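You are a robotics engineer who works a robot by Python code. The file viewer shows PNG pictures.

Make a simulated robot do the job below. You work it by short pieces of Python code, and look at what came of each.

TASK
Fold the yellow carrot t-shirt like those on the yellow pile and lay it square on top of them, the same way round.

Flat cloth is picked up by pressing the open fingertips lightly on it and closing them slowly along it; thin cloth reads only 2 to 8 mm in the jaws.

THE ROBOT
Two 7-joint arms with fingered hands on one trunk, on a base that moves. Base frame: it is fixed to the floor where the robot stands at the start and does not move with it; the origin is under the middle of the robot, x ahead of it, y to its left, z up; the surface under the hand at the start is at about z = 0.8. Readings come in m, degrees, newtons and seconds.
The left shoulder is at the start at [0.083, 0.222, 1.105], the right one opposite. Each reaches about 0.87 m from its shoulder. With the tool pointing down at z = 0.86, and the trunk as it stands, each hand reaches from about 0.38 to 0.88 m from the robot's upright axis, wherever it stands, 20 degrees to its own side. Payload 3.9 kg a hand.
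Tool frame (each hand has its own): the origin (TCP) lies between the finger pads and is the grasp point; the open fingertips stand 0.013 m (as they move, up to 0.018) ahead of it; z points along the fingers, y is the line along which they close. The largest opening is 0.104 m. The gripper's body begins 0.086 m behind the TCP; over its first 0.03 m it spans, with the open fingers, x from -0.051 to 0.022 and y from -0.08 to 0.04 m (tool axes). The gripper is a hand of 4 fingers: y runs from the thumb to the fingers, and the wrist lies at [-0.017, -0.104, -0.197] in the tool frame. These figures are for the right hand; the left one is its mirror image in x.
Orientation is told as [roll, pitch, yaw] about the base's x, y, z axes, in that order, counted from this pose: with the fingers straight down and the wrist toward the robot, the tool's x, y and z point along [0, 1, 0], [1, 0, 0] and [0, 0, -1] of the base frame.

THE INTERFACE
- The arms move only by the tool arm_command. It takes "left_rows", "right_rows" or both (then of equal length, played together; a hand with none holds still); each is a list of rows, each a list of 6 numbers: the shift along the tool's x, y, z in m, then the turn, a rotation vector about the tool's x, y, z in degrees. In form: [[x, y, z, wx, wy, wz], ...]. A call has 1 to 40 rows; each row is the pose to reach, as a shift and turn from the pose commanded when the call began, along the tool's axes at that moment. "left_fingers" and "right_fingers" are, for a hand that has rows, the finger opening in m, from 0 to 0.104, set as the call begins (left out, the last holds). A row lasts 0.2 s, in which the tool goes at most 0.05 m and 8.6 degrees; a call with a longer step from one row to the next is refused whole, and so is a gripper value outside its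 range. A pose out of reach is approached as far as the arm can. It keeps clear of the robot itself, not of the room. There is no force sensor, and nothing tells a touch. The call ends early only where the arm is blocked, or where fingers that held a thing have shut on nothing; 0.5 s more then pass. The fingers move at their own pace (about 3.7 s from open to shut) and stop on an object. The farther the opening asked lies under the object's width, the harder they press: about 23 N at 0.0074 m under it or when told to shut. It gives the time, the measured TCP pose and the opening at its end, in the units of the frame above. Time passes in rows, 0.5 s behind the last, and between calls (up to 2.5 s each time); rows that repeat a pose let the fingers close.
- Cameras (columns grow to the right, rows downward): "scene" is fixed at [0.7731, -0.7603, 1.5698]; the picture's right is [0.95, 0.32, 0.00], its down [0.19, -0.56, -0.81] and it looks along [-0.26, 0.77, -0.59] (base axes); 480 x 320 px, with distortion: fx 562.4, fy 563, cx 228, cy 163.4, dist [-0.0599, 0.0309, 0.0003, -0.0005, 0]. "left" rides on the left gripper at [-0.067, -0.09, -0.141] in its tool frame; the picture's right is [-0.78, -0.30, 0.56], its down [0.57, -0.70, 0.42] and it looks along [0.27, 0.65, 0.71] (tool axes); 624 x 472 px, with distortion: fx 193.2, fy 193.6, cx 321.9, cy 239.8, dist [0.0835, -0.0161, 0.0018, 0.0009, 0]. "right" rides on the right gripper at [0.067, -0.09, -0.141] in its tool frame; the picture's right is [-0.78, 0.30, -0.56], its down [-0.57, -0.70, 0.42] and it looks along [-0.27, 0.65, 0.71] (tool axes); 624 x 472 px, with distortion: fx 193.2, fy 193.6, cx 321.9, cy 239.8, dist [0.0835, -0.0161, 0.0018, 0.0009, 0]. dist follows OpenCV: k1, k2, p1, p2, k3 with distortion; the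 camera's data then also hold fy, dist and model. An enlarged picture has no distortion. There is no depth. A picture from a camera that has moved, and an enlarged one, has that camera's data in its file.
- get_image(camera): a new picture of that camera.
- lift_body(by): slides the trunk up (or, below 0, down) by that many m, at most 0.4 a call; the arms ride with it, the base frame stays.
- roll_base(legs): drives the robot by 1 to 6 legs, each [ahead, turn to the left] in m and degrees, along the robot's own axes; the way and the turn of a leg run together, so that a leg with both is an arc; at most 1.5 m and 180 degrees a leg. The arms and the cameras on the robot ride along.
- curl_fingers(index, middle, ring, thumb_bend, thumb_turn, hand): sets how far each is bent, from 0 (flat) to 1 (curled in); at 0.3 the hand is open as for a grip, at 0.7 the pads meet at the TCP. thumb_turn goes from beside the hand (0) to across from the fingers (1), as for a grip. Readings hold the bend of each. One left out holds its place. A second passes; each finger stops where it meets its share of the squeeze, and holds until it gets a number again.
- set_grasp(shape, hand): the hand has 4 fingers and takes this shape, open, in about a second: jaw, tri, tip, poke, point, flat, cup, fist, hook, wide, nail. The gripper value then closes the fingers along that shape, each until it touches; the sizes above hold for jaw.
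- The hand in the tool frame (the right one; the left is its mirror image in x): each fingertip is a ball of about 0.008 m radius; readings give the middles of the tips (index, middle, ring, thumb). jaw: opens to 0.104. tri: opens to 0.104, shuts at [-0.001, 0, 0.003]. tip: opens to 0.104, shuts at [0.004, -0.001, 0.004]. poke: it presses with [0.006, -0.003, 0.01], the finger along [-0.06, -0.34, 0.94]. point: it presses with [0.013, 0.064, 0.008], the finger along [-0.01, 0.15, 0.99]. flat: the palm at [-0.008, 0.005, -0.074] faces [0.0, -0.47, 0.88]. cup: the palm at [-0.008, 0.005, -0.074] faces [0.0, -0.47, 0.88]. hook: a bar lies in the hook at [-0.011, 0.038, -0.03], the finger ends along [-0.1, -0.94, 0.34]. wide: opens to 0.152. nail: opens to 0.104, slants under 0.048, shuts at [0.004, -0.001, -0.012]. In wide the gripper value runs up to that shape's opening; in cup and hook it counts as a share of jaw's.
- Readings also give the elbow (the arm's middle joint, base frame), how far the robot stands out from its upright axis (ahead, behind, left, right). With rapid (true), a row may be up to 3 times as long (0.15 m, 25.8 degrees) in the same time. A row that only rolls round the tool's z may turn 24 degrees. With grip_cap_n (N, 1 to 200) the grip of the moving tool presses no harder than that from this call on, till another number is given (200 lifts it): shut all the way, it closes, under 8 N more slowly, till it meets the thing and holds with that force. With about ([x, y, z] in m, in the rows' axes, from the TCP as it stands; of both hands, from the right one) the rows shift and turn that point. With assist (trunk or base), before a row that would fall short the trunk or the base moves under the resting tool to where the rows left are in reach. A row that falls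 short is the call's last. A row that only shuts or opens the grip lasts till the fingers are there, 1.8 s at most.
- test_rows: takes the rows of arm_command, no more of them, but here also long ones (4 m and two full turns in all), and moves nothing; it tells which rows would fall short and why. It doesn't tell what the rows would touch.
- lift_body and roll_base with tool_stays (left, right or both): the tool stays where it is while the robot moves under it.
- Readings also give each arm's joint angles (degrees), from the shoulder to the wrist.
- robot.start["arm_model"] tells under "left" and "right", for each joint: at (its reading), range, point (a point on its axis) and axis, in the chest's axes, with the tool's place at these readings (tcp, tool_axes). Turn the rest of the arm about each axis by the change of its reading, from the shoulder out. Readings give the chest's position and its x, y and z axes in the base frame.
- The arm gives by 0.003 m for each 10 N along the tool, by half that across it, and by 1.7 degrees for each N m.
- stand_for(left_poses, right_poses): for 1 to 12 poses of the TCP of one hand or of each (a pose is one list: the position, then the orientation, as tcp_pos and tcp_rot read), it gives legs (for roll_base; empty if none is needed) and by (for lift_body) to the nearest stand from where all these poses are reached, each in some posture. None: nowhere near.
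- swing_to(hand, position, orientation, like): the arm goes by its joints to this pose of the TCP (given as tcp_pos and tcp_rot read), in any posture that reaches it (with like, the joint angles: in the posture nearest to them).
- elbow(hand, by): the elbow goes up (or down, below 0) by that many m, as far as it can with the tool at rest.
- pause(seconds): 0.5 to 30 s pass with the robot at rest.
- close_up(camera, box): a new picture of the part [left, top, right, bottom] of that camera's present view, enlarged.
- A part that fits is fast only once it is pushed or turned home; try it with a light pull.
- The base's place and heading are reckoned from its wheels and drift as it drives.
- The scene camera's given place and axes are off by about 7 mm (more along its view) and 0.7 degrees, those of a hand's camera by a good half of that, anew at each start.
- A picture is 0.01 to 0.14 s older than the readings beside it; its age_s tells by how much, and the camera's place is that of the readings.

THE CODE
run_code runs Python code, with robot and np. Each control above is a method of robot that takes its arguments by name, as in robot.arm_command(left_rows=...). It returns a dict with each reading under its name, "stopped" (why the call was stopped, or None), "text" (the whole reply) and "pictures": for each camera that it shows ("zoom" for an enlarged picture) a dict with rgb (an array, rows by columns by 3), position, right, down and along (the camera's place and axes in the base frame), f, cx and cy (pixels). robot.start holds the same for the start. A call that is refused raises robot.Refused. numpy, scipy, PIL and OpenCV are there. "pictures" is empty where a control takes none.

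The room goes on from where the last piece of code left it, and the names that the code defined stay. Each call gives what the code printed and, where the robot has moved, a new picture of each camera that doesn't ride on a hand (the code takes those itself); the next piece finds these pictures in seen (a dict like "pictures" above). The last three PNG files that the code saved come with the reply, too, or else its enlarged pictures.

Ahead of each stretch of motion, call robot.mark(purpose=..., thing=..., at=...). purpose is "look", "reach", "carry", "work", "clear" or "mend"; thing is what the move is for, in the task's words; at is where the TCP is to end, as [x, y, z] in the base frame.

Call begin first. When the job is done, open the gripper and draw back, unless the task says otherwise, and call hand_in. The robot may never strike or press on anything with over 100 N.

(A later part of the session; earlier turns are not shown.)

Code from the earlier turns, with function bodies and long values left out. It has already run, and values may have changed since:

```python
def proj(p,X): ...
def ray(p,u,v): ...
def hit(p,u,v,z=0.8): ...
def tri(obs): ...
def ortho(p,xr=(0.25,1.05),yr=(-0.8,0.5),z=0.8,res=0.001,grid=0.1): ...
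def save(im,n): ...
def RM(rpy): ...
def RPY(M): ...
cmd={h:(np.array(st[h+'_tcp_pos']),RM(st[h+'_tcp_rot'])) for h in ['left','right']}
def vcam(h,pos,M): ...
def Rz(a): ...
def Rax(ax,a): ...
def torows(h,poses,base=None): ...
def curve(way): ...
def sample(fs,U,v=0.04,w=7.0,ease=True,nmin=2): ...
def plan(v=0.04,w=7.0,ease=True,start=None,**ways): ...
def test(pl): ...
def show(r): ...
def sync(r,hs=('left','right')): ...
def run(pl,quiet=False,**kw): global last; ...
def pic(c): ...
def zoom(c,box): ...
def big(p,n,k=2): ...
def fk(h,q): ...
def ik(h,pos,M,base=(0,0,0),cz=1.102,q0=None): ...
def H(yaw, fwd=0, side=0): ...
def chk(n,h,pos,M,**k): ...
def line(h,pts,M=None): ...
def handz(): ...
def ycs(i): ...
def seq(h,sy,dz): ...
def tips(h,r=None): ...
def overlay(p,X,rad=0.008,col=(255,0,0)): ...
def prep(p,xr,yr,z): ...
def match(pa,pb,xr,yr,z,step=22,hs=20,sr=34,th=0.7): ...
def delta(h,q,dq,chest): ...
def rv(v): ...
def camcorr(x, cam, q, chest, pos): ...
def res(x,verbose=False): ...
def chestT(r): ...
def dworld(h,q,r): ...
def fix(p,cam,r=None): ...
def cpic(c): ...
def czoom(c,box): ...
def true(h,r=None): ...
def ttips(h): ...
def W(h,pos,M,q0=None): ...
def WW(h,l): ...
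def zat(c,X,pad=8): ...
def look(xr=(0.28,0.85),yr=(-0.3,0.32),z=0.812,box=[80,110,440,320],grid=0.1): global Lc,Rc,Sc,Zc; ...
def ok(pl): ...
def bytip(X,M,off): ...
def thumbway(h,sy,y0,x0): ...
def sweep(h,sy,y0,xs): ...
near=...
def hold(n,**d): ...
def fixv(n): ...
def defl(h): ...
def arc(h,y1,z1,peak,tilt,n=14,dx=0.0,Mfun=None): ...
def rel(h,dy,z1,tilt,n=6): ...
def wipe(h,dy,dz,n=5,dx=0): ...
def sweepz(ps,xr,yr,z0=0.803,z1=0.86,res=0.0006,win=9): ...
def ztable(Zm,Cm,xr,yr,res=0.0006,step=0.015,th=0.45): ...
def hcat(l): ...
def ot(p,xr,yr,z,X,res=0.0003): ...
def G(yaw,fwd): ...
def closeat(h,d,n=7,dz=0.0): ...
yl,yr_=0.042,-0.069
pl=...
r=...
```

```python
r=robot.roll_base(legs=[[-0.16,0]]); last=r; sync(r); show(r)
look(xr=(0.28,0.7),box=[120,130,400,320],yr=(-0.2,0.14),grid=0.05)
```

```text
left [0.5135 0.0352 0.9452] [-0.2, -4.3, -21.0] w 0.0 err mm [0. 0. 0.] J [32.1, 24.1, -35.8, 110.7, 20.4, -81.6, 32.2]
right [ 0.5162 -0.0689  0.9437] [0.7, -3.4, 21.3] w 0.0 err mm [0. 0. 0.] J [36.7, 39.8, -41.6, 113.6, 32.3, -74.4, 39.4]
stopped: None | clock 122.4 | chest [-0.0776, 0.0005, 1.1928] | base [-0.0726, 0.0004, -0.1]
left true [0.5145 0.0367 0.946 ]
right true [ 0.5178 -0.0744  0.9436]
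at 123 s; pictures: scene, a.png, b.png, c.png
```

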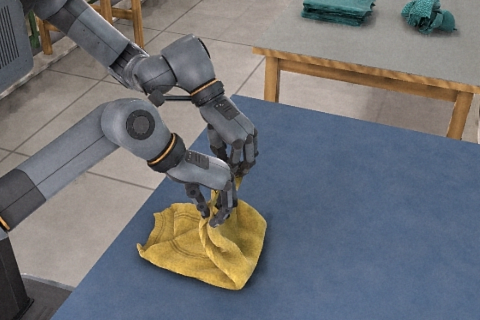

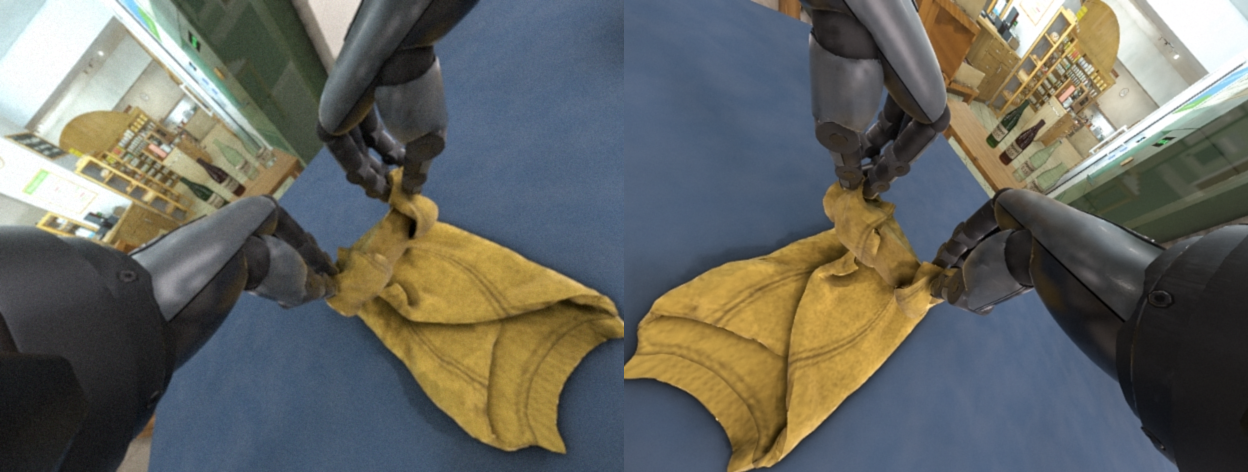

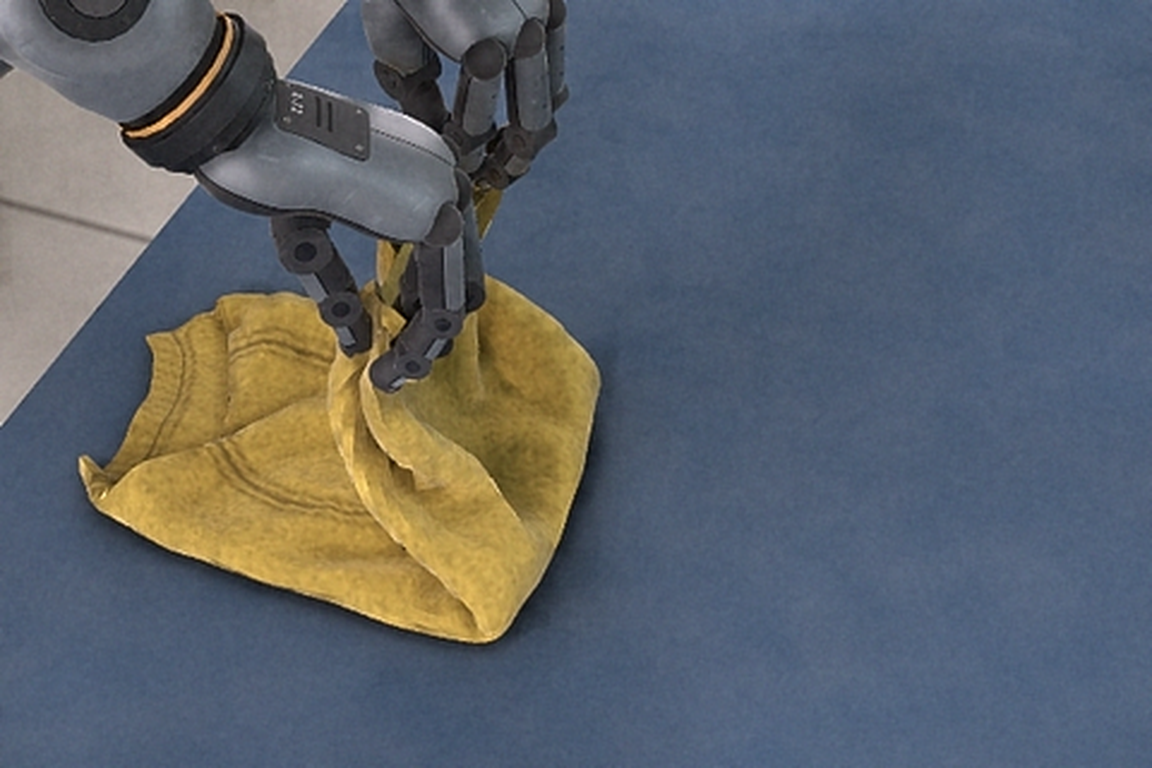

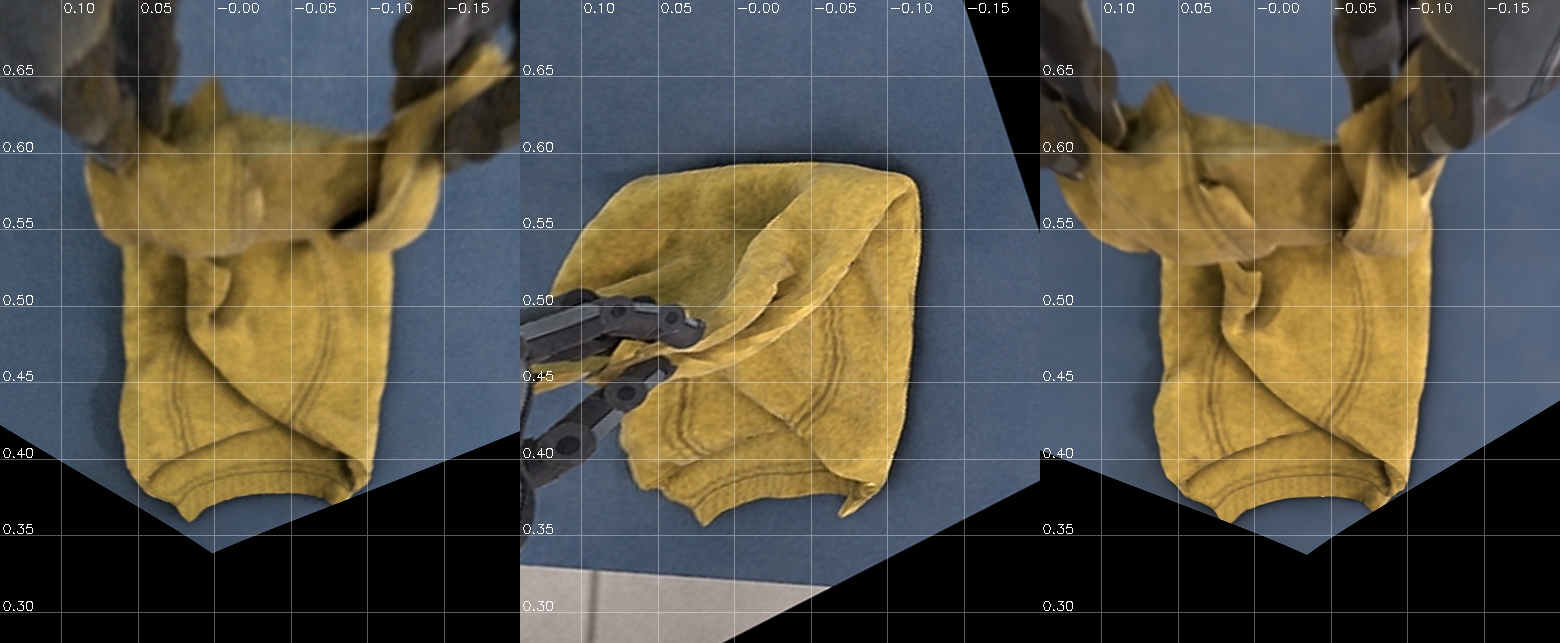

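```python
pl=plan(left=WW('left',[([0.462,0.035,0.902],G(-21,15)),([0.432,0.034,0.848],G(-21,24))]),right=WW('right',[([0.464,-0.078,0.900],G(21,15)),([0.434,-0.080,0.846],G(21,24))]),v=0.02)
if ok(pl):
    r=run(pl); look(xr=(0.28,0.65),box=[110,160,330,310],yr=(-0.18,0.12),grid=0.05)
```

```text
9 rows ok
left [0.4317 0.0321 0.8486] [0.0, -24.0, -21.1] w 0.0 err mm [ 1.  -0.5 -0.3] J [0.6, 27.3, -44.9, 118.7, -17.2, -47.6, 42.6]
right [ 0.4347 -0.0741  0.8448] [1.3, -23.5, 21.0] w 0.0 err mm [ 0.6  0.1 -0.6] J [2.6, 40.0, -44.9, 120.8, -12.1, -43.0, 50.4]
stopped: None | clock 127.0 | chest [-0.0763, 0.0004, 1.1928] | base [-0.0726, 0.0004, -0.1]
left true [0.4332 0.0337 0.8478]
right true [ 0.4346 -0.0793  0.8458]
at 128 s; pictures: scene, a.png, b.png, c.png
```

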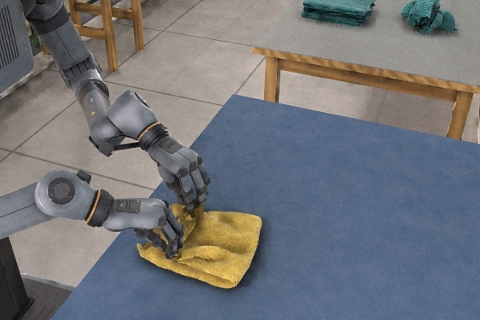

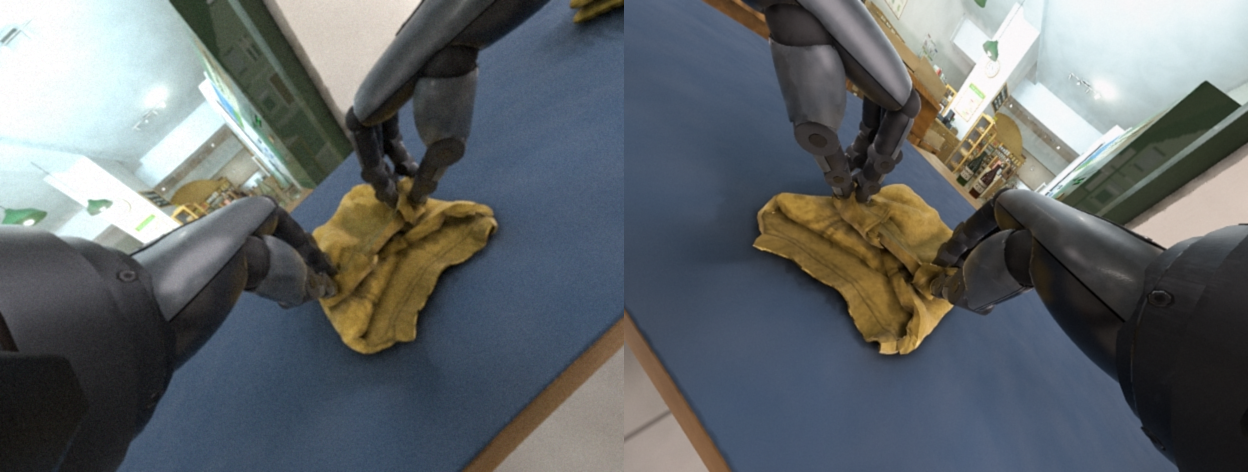

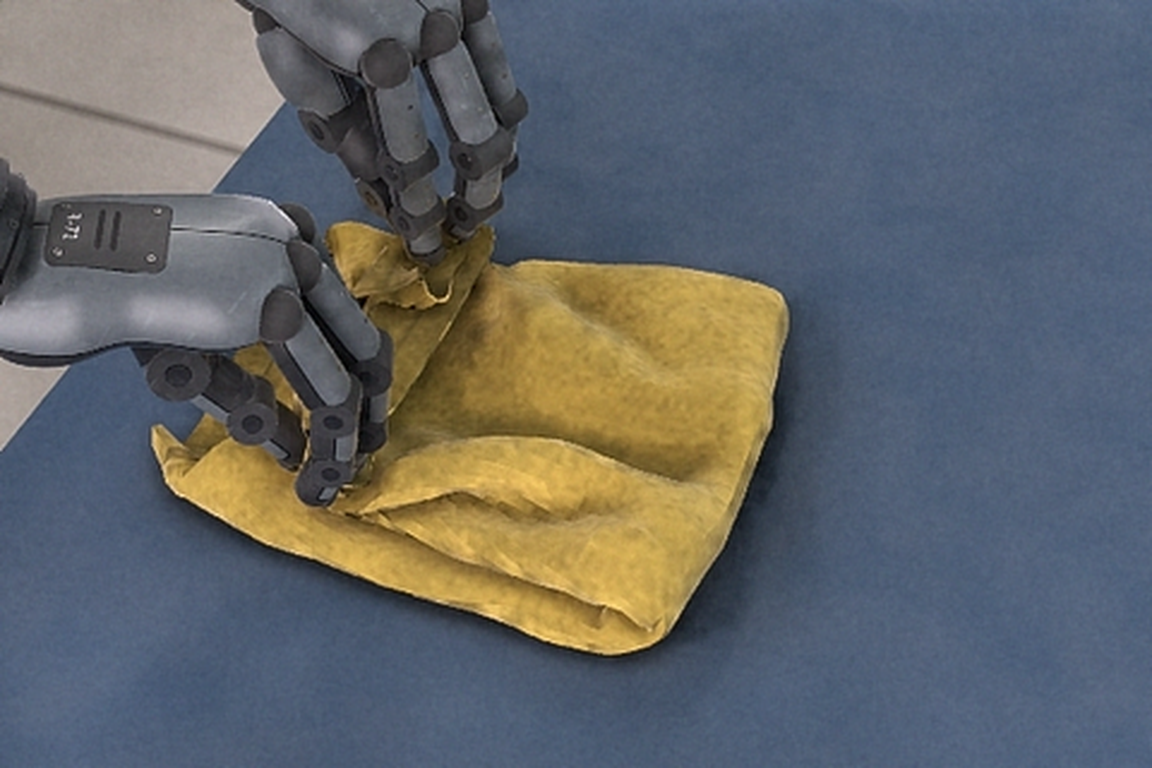

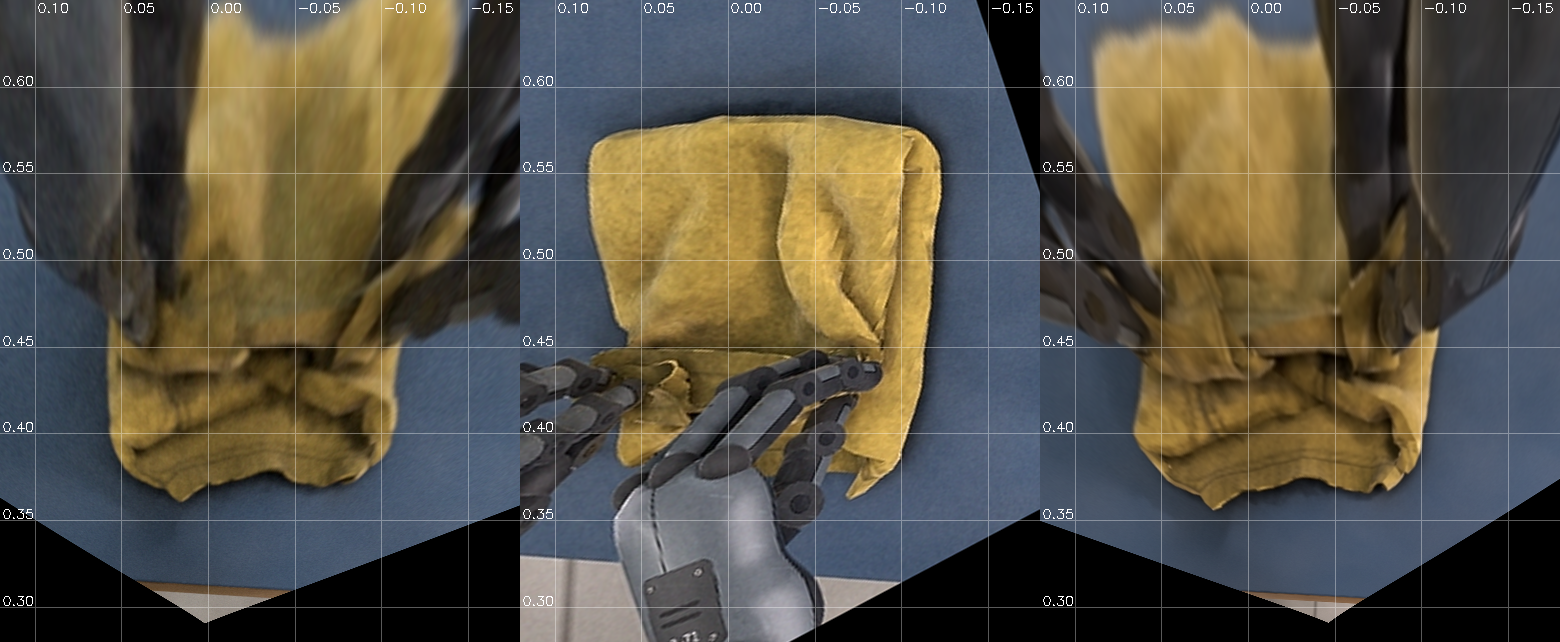

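```python
p1=plan(left=WW('left',[([0.420,0.035,0.846],G(-21,22))]),right=WW('right',[([0.421,-0.082,0.844],G(21,22))]),v=0.012)
p2=plan(start={h:q[-1] for h,q in p1.items()},left=WW('left',[([0.421,0.035,0.853],G(-21,-5))]),right=WW('right',[([0.422,-0.082,0.851],G(21,-5))]),w=5)
if ok({h:p1[h]+p2[h] for h in p1}):
    r=run(p1,quiet=True); r=run(p2,left_fingers=0.046,right_fingers=0.046)
    look(xr=(0.28,0.65),box=[110,160,330,310],yr=(-0.18,0.12),z=0.83,grid=0.05)
    X=[[x,y,0.825] for x in (0.35,0.50) for y in (-0.12,0.075)]
    zl,zr=zat('left',X),zat('right',X); save(hcat([zl['rgb'],zr['rgb']]),'a.png'); print(np.round(ttips('left'),4),np.round(ttips('right'),4),sep='\n')
```

```text
11 rows ok
left [0.4208 0.0331 0.8524] [-0.4, 4.8, -21.0] w 0.0458 err mm [ 0.8 -0.3 -0.6] J [18.5, 24.1, -43.0, 117.4, 13.6, -84.0, 35.0]
right [ 0.4219 -0.0763  0.85  ] [0.6, 5.8, 21.5] w 0.0466 err mm [ 1.4  0.3 -0.8] J [23.4, 41.1, -47.0, 121.6, 25.5, -76.9, 42.3]
stopped: None | clock 133.2 | chest [-0.0759, 0.0005, 1.1932] | base [-0.0726, 0.0004, -0.1]
left true [0.4219 0.0348 0.8525]
right true [ 0.4235 -0.0811  0.8504]
[[0.4467 0.0141 0.8458]
 [0.4551 0.0343 0.8458]
 [0.462  0.0531 0.8495]
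 [0.3922 0.0461 0.8526]]
[[ 0.449  -0.0607  0.8434]
 [ 0.4555 -0.0801  0.8429]
 [ 0.4642 -0.1003  0.8472]
 [ 0.3928 -0.0924  0.8505]]
at 136 s; pictures: scene, b.png, c.png, a.png
```

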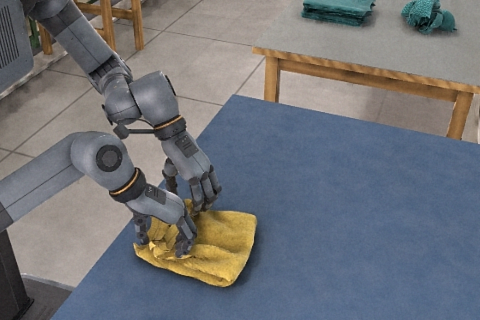

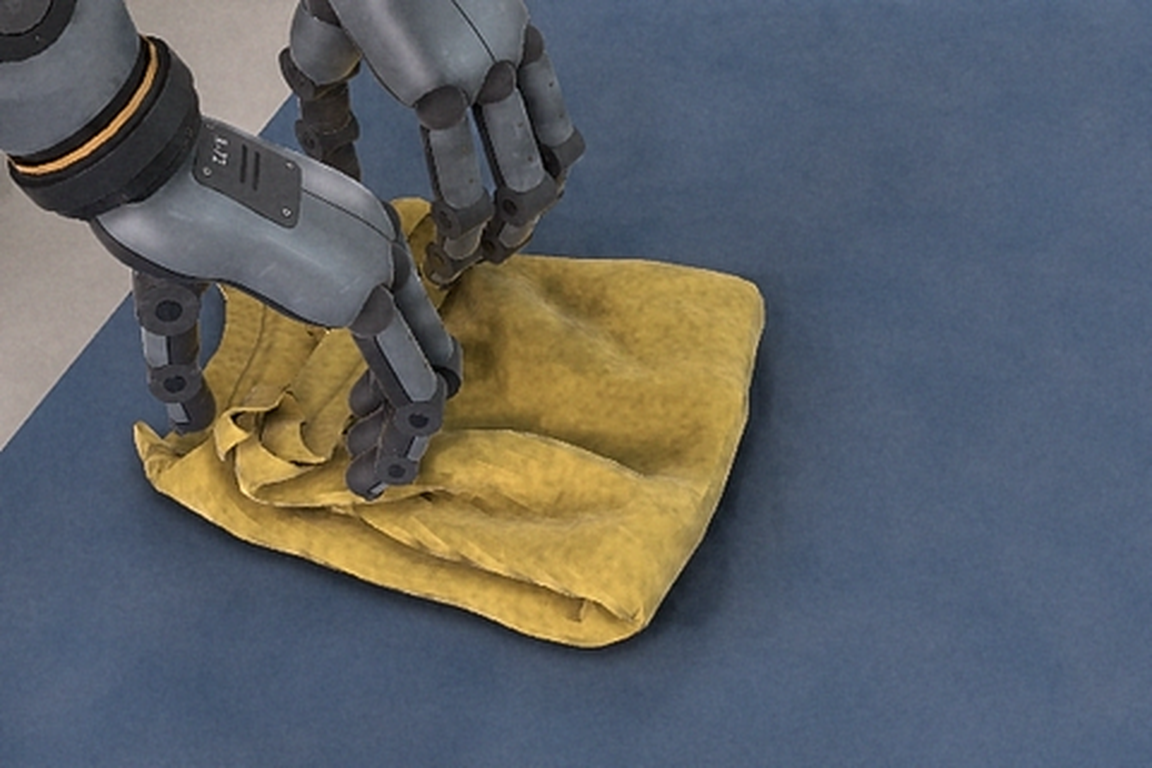

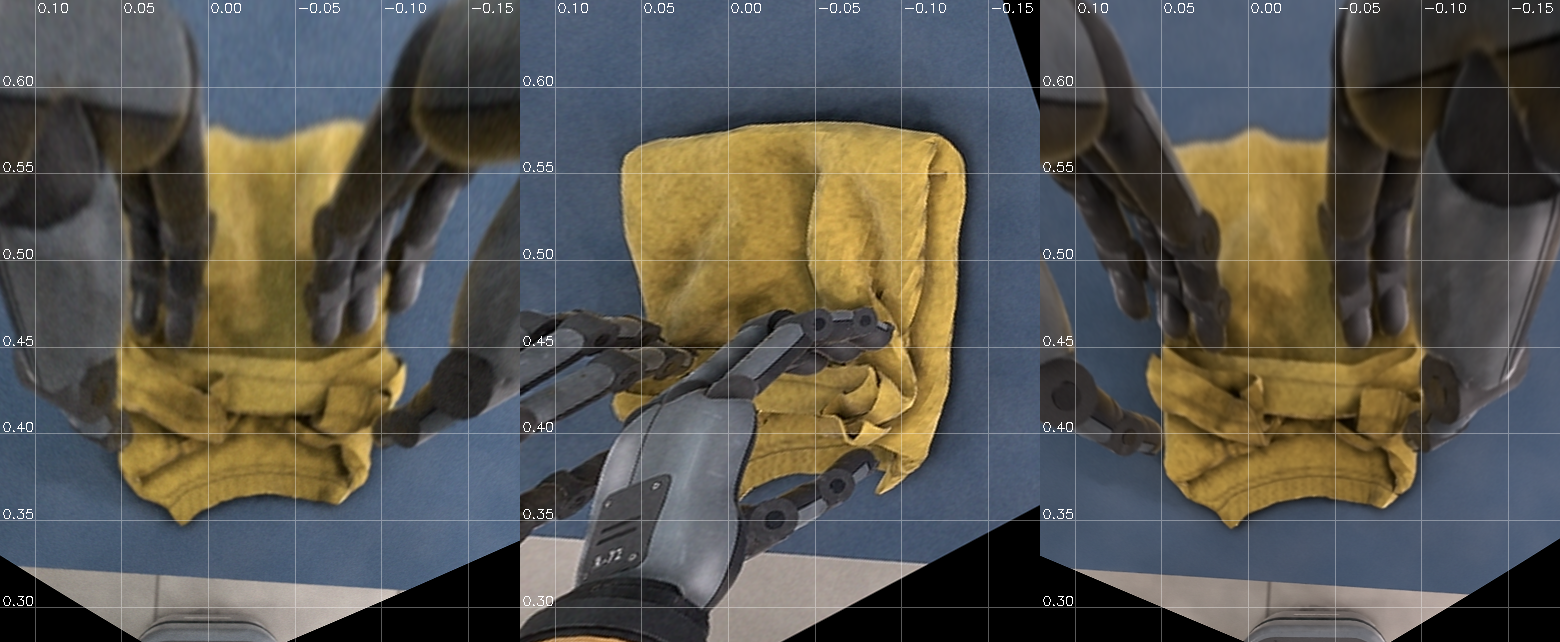

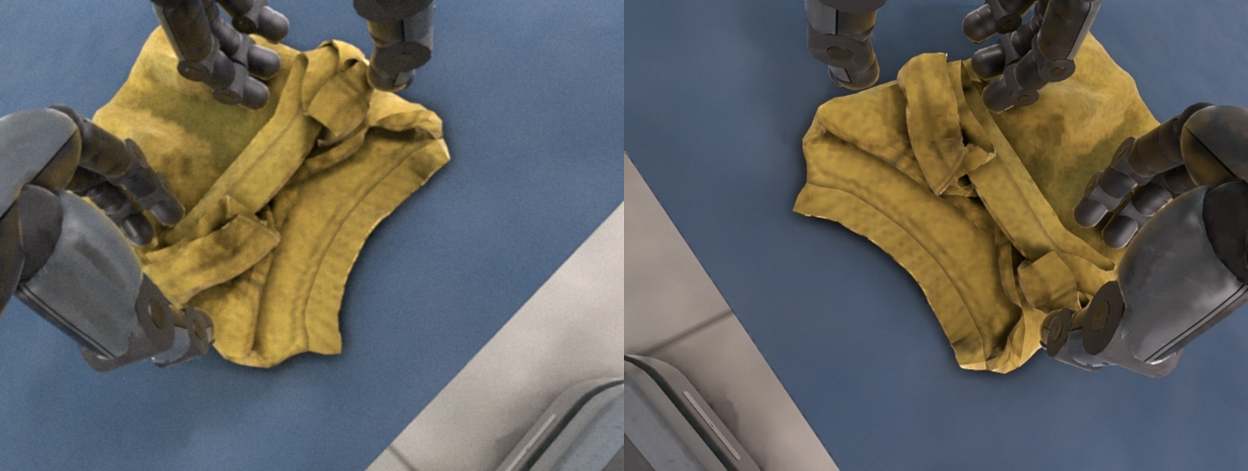

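```python
xr,yr=(0.35,0.53),(-0.11,0.07)
X=[[x,y,0.825] for x in xr for y in yr]
zl,zr=zat('left',X),zat('right',X)
Zm,Cm=sweepz([zl,zr],xr,yr,win=7); ztable(Zm,Cm,xr,yr,step=0.01,th=0.5)
```

```text
65   55   45   35   25   15    5   -5  -15  -25  -35  -45  -55  -65  -75  -85  -95 -105
0.525    .    .    .   40   40    .    .    .    .   59   18    .    .    .    .   44    4    .
0.515   33    .    .    .    .    .    .    .    .    .    .    .    .    .    .    .    .    .
0.505   54    .    .    .    .    .    .    .   37   20   19    .    .    .    .    .    .    .
0.495   17    .    .    .    .    .    .    .   37    .   19    .    .    .    .    .    .    .
0.485    .    .    .    .    .    8    .    .   29    .   18    .    .    .    .    .    .   46
0.475    .    .    .    .    .    .    .   23   24   21   18    .    .    .    .   56   52    .
0.465    .    .    .    .    .    .    .   29   28   23   23   19    .    .   59   58    .    .
0.455    .    .    .    .   46    .    .   25   33   25   24   49   59   59   53   43   53    .
0.445    .    .    .    .    .   43    .   30    .   37   35   18   46   45   26   31   40    .
0.435    .   44   44   44   44   46   43   35   35   45   46   31   30   31   33   37    .    .
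0.425    .   46   46   47   47   46   43   37   38   52   49   48   13   38   36   43    .    .
0.415    .   45   28   48   50   47   47    .    .   59   57   59   18   40   39    .    .    .
0.405    .    .    .   37   38   35    .   32   52   55   59   10   22   25   43   43    .    .
0.395   15   18   18   43   37   38   41    4    8   57    .   14   19   10   10   16   14   14
0.385   17   18   20    3    3    5   10    .    .    .    .    .   25   16   11   14   15   14
0.375   18   19   16   10    6    3    .    3    .    3    .    .   37    .    .   16   13   12
0.365    .   15   17   21   23    4    3    3    3    .   59   43   35   23    .    9    5    3
0.355    7   14   19   23   15    3    3    3    3    3    3   43   37   30    .    .    6    .
at 136 s; pictures: 417_zoom.png, 419_zoom.png
```

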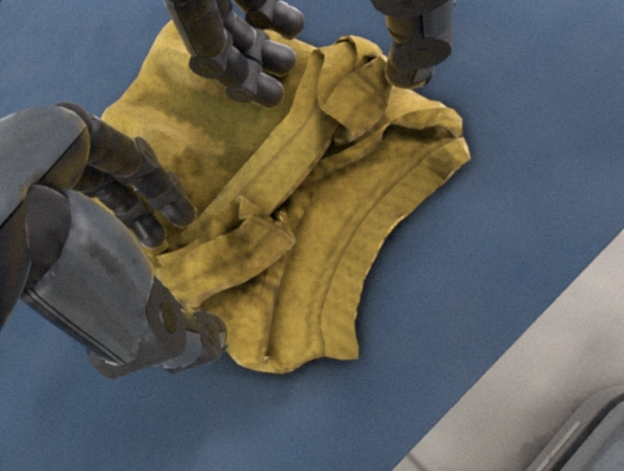

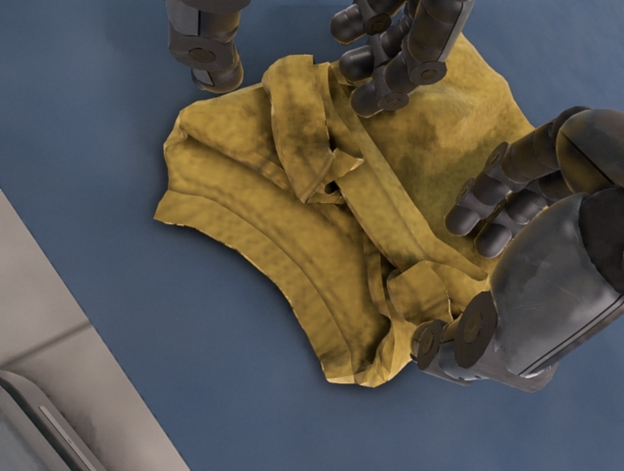

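```python
def rel_pts(h,l): return [(cmd[h][0]+np.array(d,float),cmd[h][1]) for d in l]
l=[(0.003,0,-0.006),(0.001,0,-0.0085),(-0.008,0,-0.0085),(-0.02,0,-0.0085),(-0.033,0,-0.009),(-0.045,0,-0.0095),(-0.054,0,-0.01)]
pl={'left':rel_pts('left',[(a_,b_+0.002,c_) for a_,b_,c_ in l]),'right':rel_pts('right',[(a_,b_+0.003,c_+0.001) for a_,b_,c_ in l])}
if ok(pl):
    r=run(pl); look(xr=(0.28,0.65),box=[110,160,330,310],yr=(-0.18,0.12),z=0.82,grid=0.05)
    X=[[x,y,0.825] for x in (0.34,0.48) for y in (-0.12,0.075)]
    zl,zr=zat('left',X),zat('right',X); save(hcat([zl['rgb'],zr['rgb']]),'a.png')
```

```text
7 rows ok
left [0.3668 0.0354 0.8429] [-0.4, 4.6, -21.0] w 0.0458 err mm [ 0.8 -0.  -0.1] J [10.7, 26.4, -46.8, 125.7, 7.6, -84.7, 37.4]
right [ 0.3668 -0.0737  0.8411] [0.6, 5.7, 21.5] w 0.0463 err mm [ 0.3 -0.1 -0.7] J [16.9, 43.8, -50.3, 130.0, 18.9, -78.0, 46.4]
stopped: None | clock 138.1 | chest [-0.0764, 0.0005, 1.1927] | base [-0.0726, 0.0004, -0.1]
left true [0.3679 0.037  0.8425]
right true [ 0.3685 -0.078   0.8421]
at 141 s; pictures: scene, b.png, c.png, a.png
```

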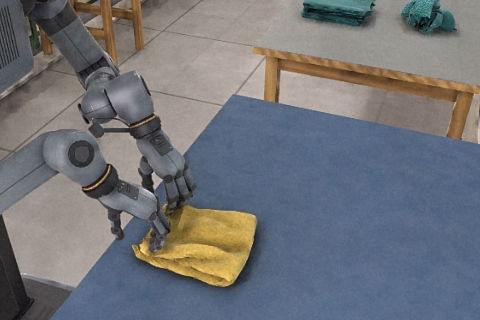

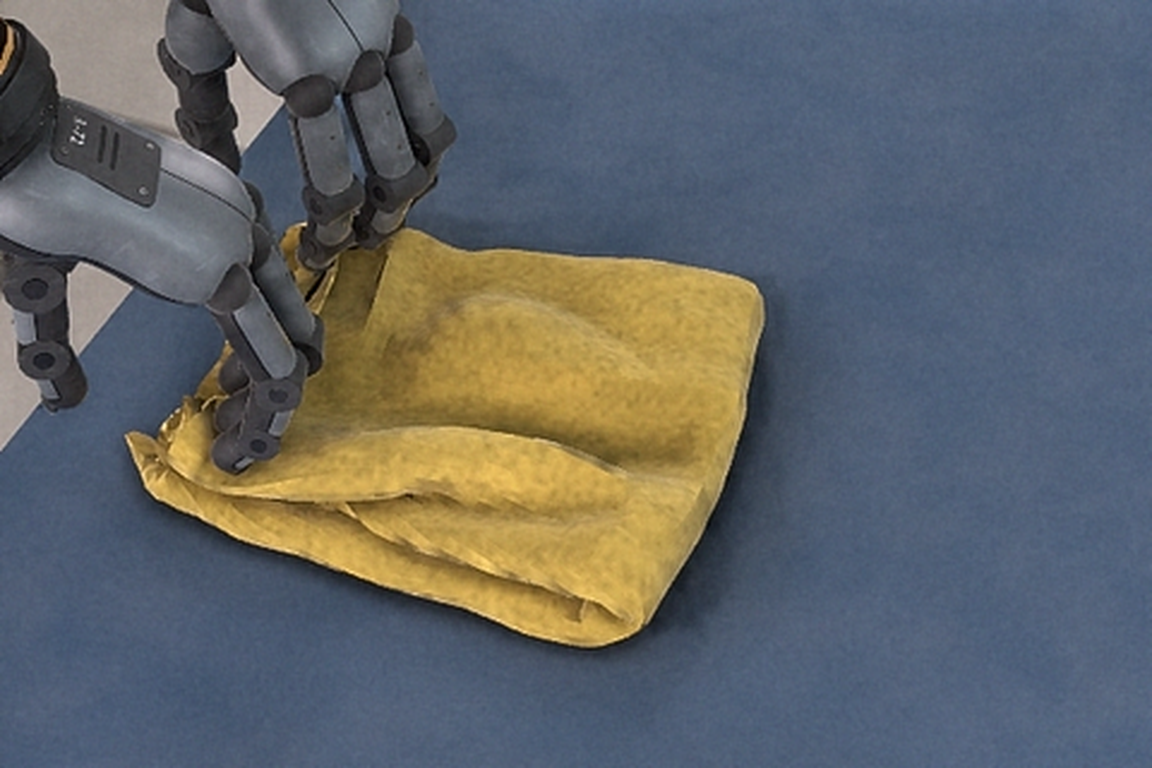

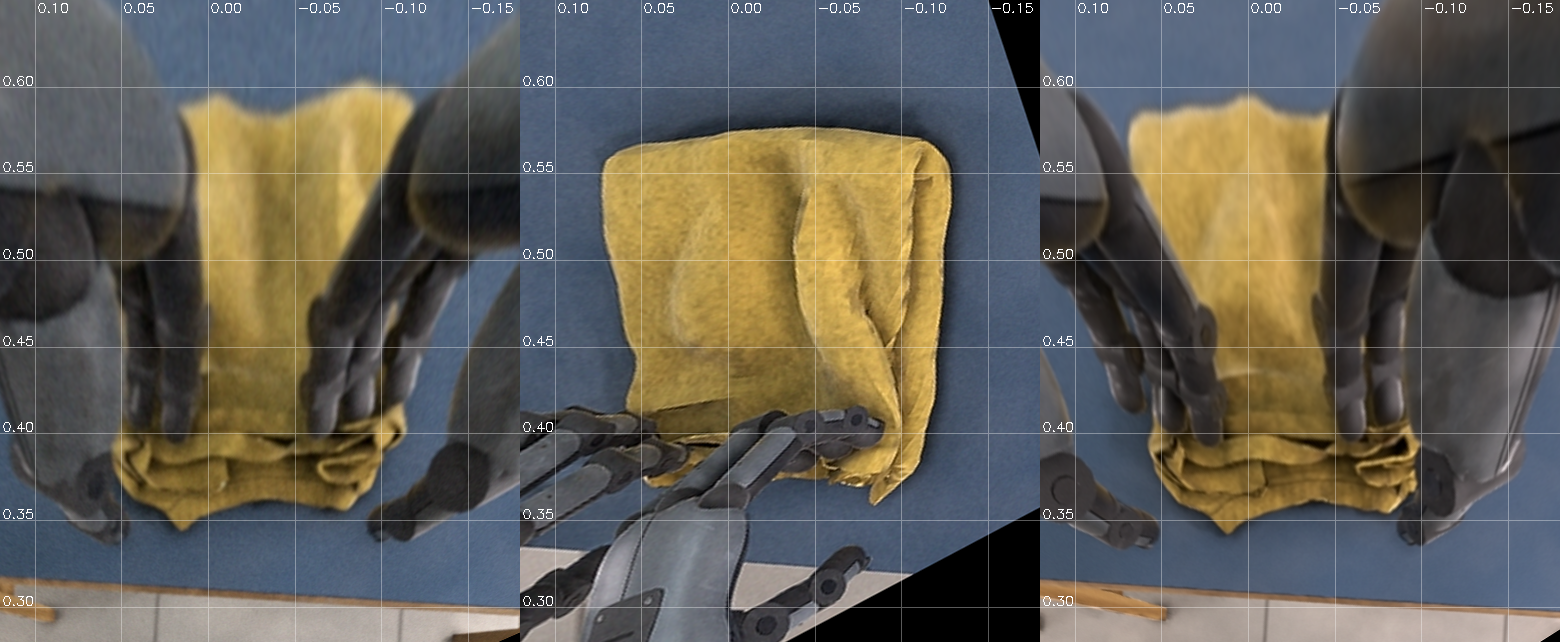

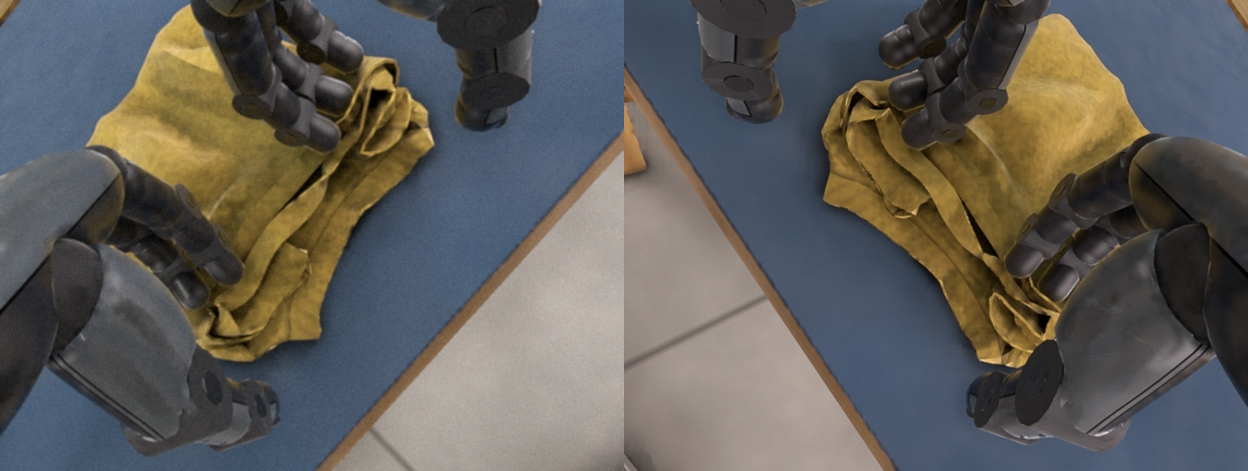

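```python
l=[(0.004,0,0.008),(0.018,0,0.013),(0.034,0,0.011),(0.042,0,0.002),(0.043,0,-0.006),(0.043,0,-0.0115)]
pl={'left':rel_pts('left',[(a_,0.004*i/5,c_) for i,(a_,b_,c_) in enumerate(l)]),'right':rel_pts('right',[(a_,0.002*i/5,c_) for i,(a_,b_,c_) in enumerate(l)])}
if ok(pl):
    robot.mark(purpose='work',thing='folded t-shirt: slide its collar end over the table edge',at=[0.31,-0.075,0.83])
    r=run(pl); print(np.round(ttips('left'),4),np.round(ttips('right'),4),sep='\n'); save(near(0.06),'a.png')
```

```text
6 rows ok
left [0.4104 0.0395 0.8306] [-0.4, 4.7, -21.0] w 0.0458 err mm [ 1.4  0.1 -0.9] J [15.0, 25.0, -43.9, 117.6, 11.5, -81.0, 34.7]
right [ 0.411  -0.0719  0.8303] [0.6, 5.7, 21.4] w 0.0463 err mm [ 1.5 -0.3 -0. ] J [21.5, 40.8, -49.4, 121.2, 22.2, -74.9, 43.5]
stopped: None | clock 144.8 | chest [-0.0762, 0.0004, 1.1927] | base [-0.0726, 0.0004, -0.1]
[[0.4363 0.0205 0.8239]
 [0.4447 0.0408 0.8239]
 [0.4516 0.0596 0.8276]
 [0.3818 0.0526 0.8307]]
[[ 0.438  -0.0562  0.8238]
 [ 0.4446 -0.0756  0.8234]
 [ 0.4532 -0.0958  0.8277]
 [ 0.3818 -0.0878  0.8309]]
at 145 s; pictures: scene, a.png
```

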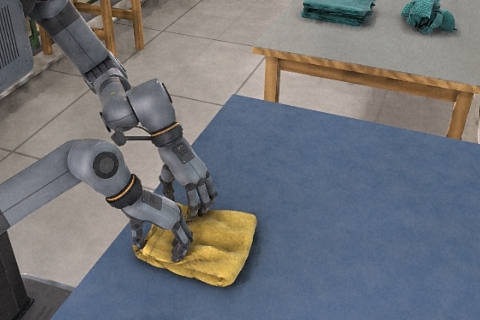

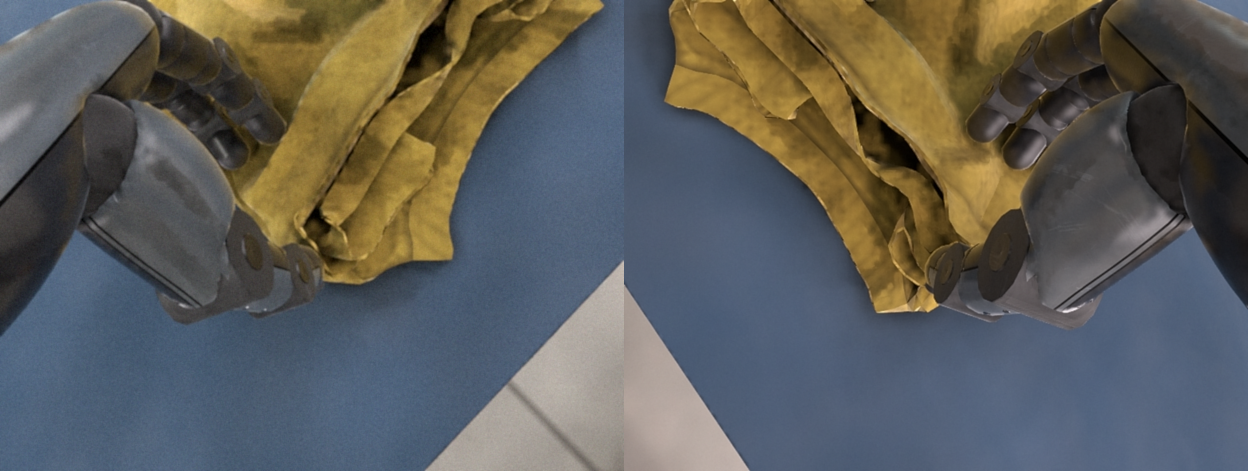

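```python
def tipabout(h,ang,d):
    p,M=cmd[h]; f=p+M@np.array([0,0.03,0.004]); Q=M@rv([ang,0,0]); return (f+np.array(d,float)-Q@np.array([0,0.03,0.004]),Q)
for s_ in (9,-9): print(s_,np.round(tipabout('left',s_,[0,0,0])[1][:,2],2))
sg=9 if tipabout('left',9,[0,0,0])[1][0,2]<tipabout('left',-9,[0,0,0])[1][0,2] else -9
pl={h:[tipabout(h,sg*0.5,[0,0,-0.0015]),tipabout(h,sg,[0,0,-0.003]),tipabout(h,sg,[-0.005,0,-0.003]),tipabout(h,sg,[-0.014,0,-0.003]),tipabout(h,sg,[-0.025,0,-0.003])] for h in ('left','right')}
if ok(pl):
    r=run(pl); look(xr=(0.25,0.62),box=[110,160,330,310],yr=(-0.18,0.12),z=0.82,grid=0.05); print(np.round(ttips('left'),4),np.round(ttips('right'),4),sep='\n')
```

```text
9 [-0.22  0.08 -0.97]
-9 [ 0.07 -0.03 -1.  ]
5 rows ok
left [0.3863 0.0387 0.8328] [-0.2, 13.6, -20.9] w 0.0463 err mm [ 1.  -0.2 -0.3] J [17.5, 23.0, -43.8, 117.5, 16.8, -91.5, 34.9]
right [ 0.3873 -0.071   0.8319] [0.7, 14.4, 21.7] w 0.0463 err mm [1.4 0.1 0. ] J [24.2, 39.5, -49.3, 121.6, 29.8, -84.1, 43.2]
stopped: None | clock 148.2 | chest [-0.0765, 0.0005, 1.1927] | base [-0.0726, 0.0004, -0.1]
left true [0.3874 0.0405 0.833 ]
right true [ 0.3891 -0.0754  0.8321]
[[0.4114 0.0196 0.8225]
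 [0.4174 0.0412 0.8219]
 [0.4266 0.0591 0.8254]
 [0.358  0.0516 0.838 ]]
[[ 0.4132 -0.0555  0.8205]
 [ 0.4198 -0.0748  0.8201]
 [ 0.4291 -0.0948  0.8242]
 [ 0.3588 -0.0866  0.8371]]
at 149 s; pictures: scene, a.png, b.png, c.png
```

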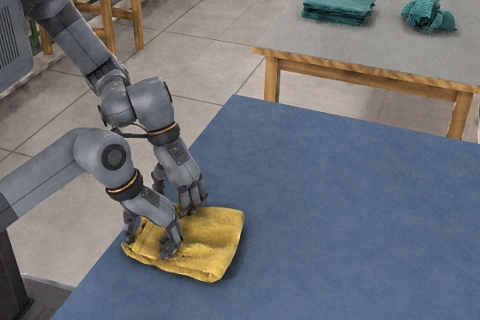

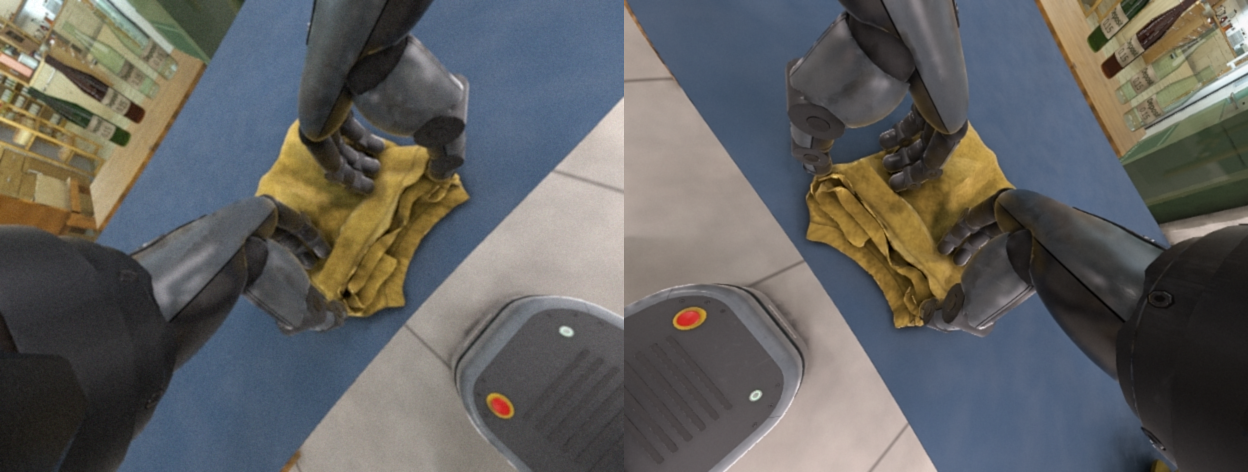

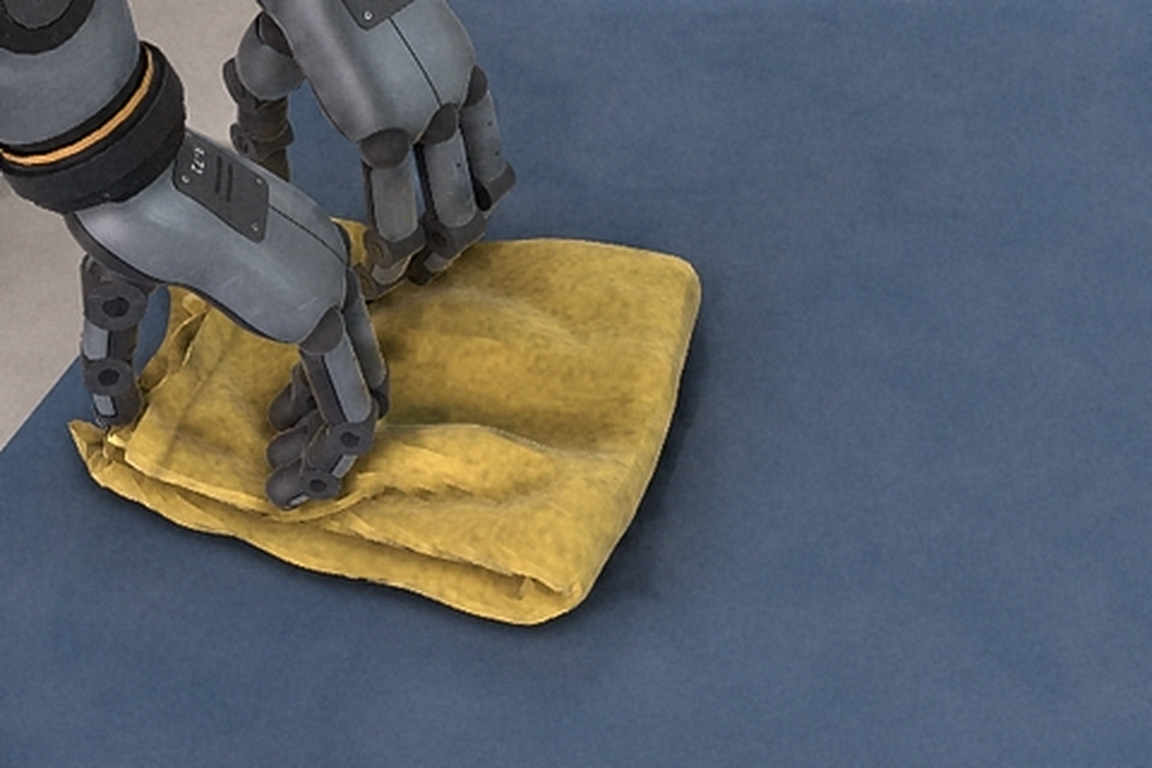

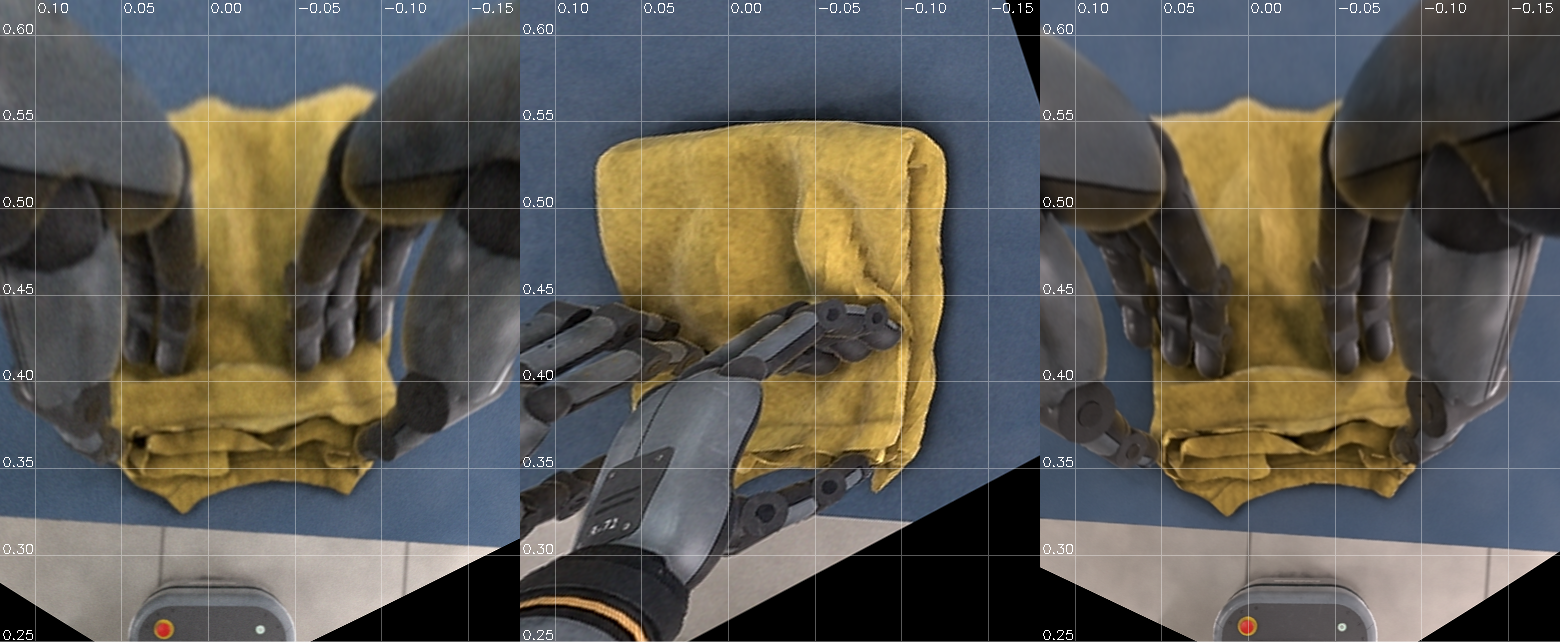

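```python
r=robot.roll_base(legs=[[-0.078,0]]); last=r; sync(r); show(r)
look(xr=(0.2,0.55),box=[80,150,300,300],yr=(-0.18,0.12),z=0.81,grid=0.05); print(np.round(ttips('left'),4),np.round(ttips('right'),4),sep='\n')
```

```text
left [0.3108 0.0394 0.8331] [-0.2, 13.6, -20.9] w 0.0456 err mm [0. 0. 0.] J [17.6, 23.0, -43.7, 117.5, 16.9, -91.6, 34.9]
right [ 0.311  -0.0702  0.8318] [0.7, 14.5, 21.8] w 0.0466 err mm [0. 0. 0.] J [24.2, 39.5, -49.3, 121.6, 29.8, -84.1, 43.2]
stopped: None | clock 151.9 | chest [-0.1524, 0.0006, 1.1929] | base [-0.1493, 0.0021, -0.0]
left true [0.3119 0.0412 0.8333]
right true [ 0.3128 -0.0746  0.8319]
[[0.3355 0.0214 0.8219]
 [0.3418 0.0419 0.8222]
 [0.3511 0.0598 0.8257]
 [0.2825 0.0523 0.8383]]
[[ 0.3355 -0.0557  0.8206]
 [ 0.3435 -0.074   0.82  ]
 [ 0.3528 -0.0939  0.824 ]
 [ 0.2825 -0.0859  0.837 ]]
at 152 s; pictures: scene, a.png, b.png, c.png
```

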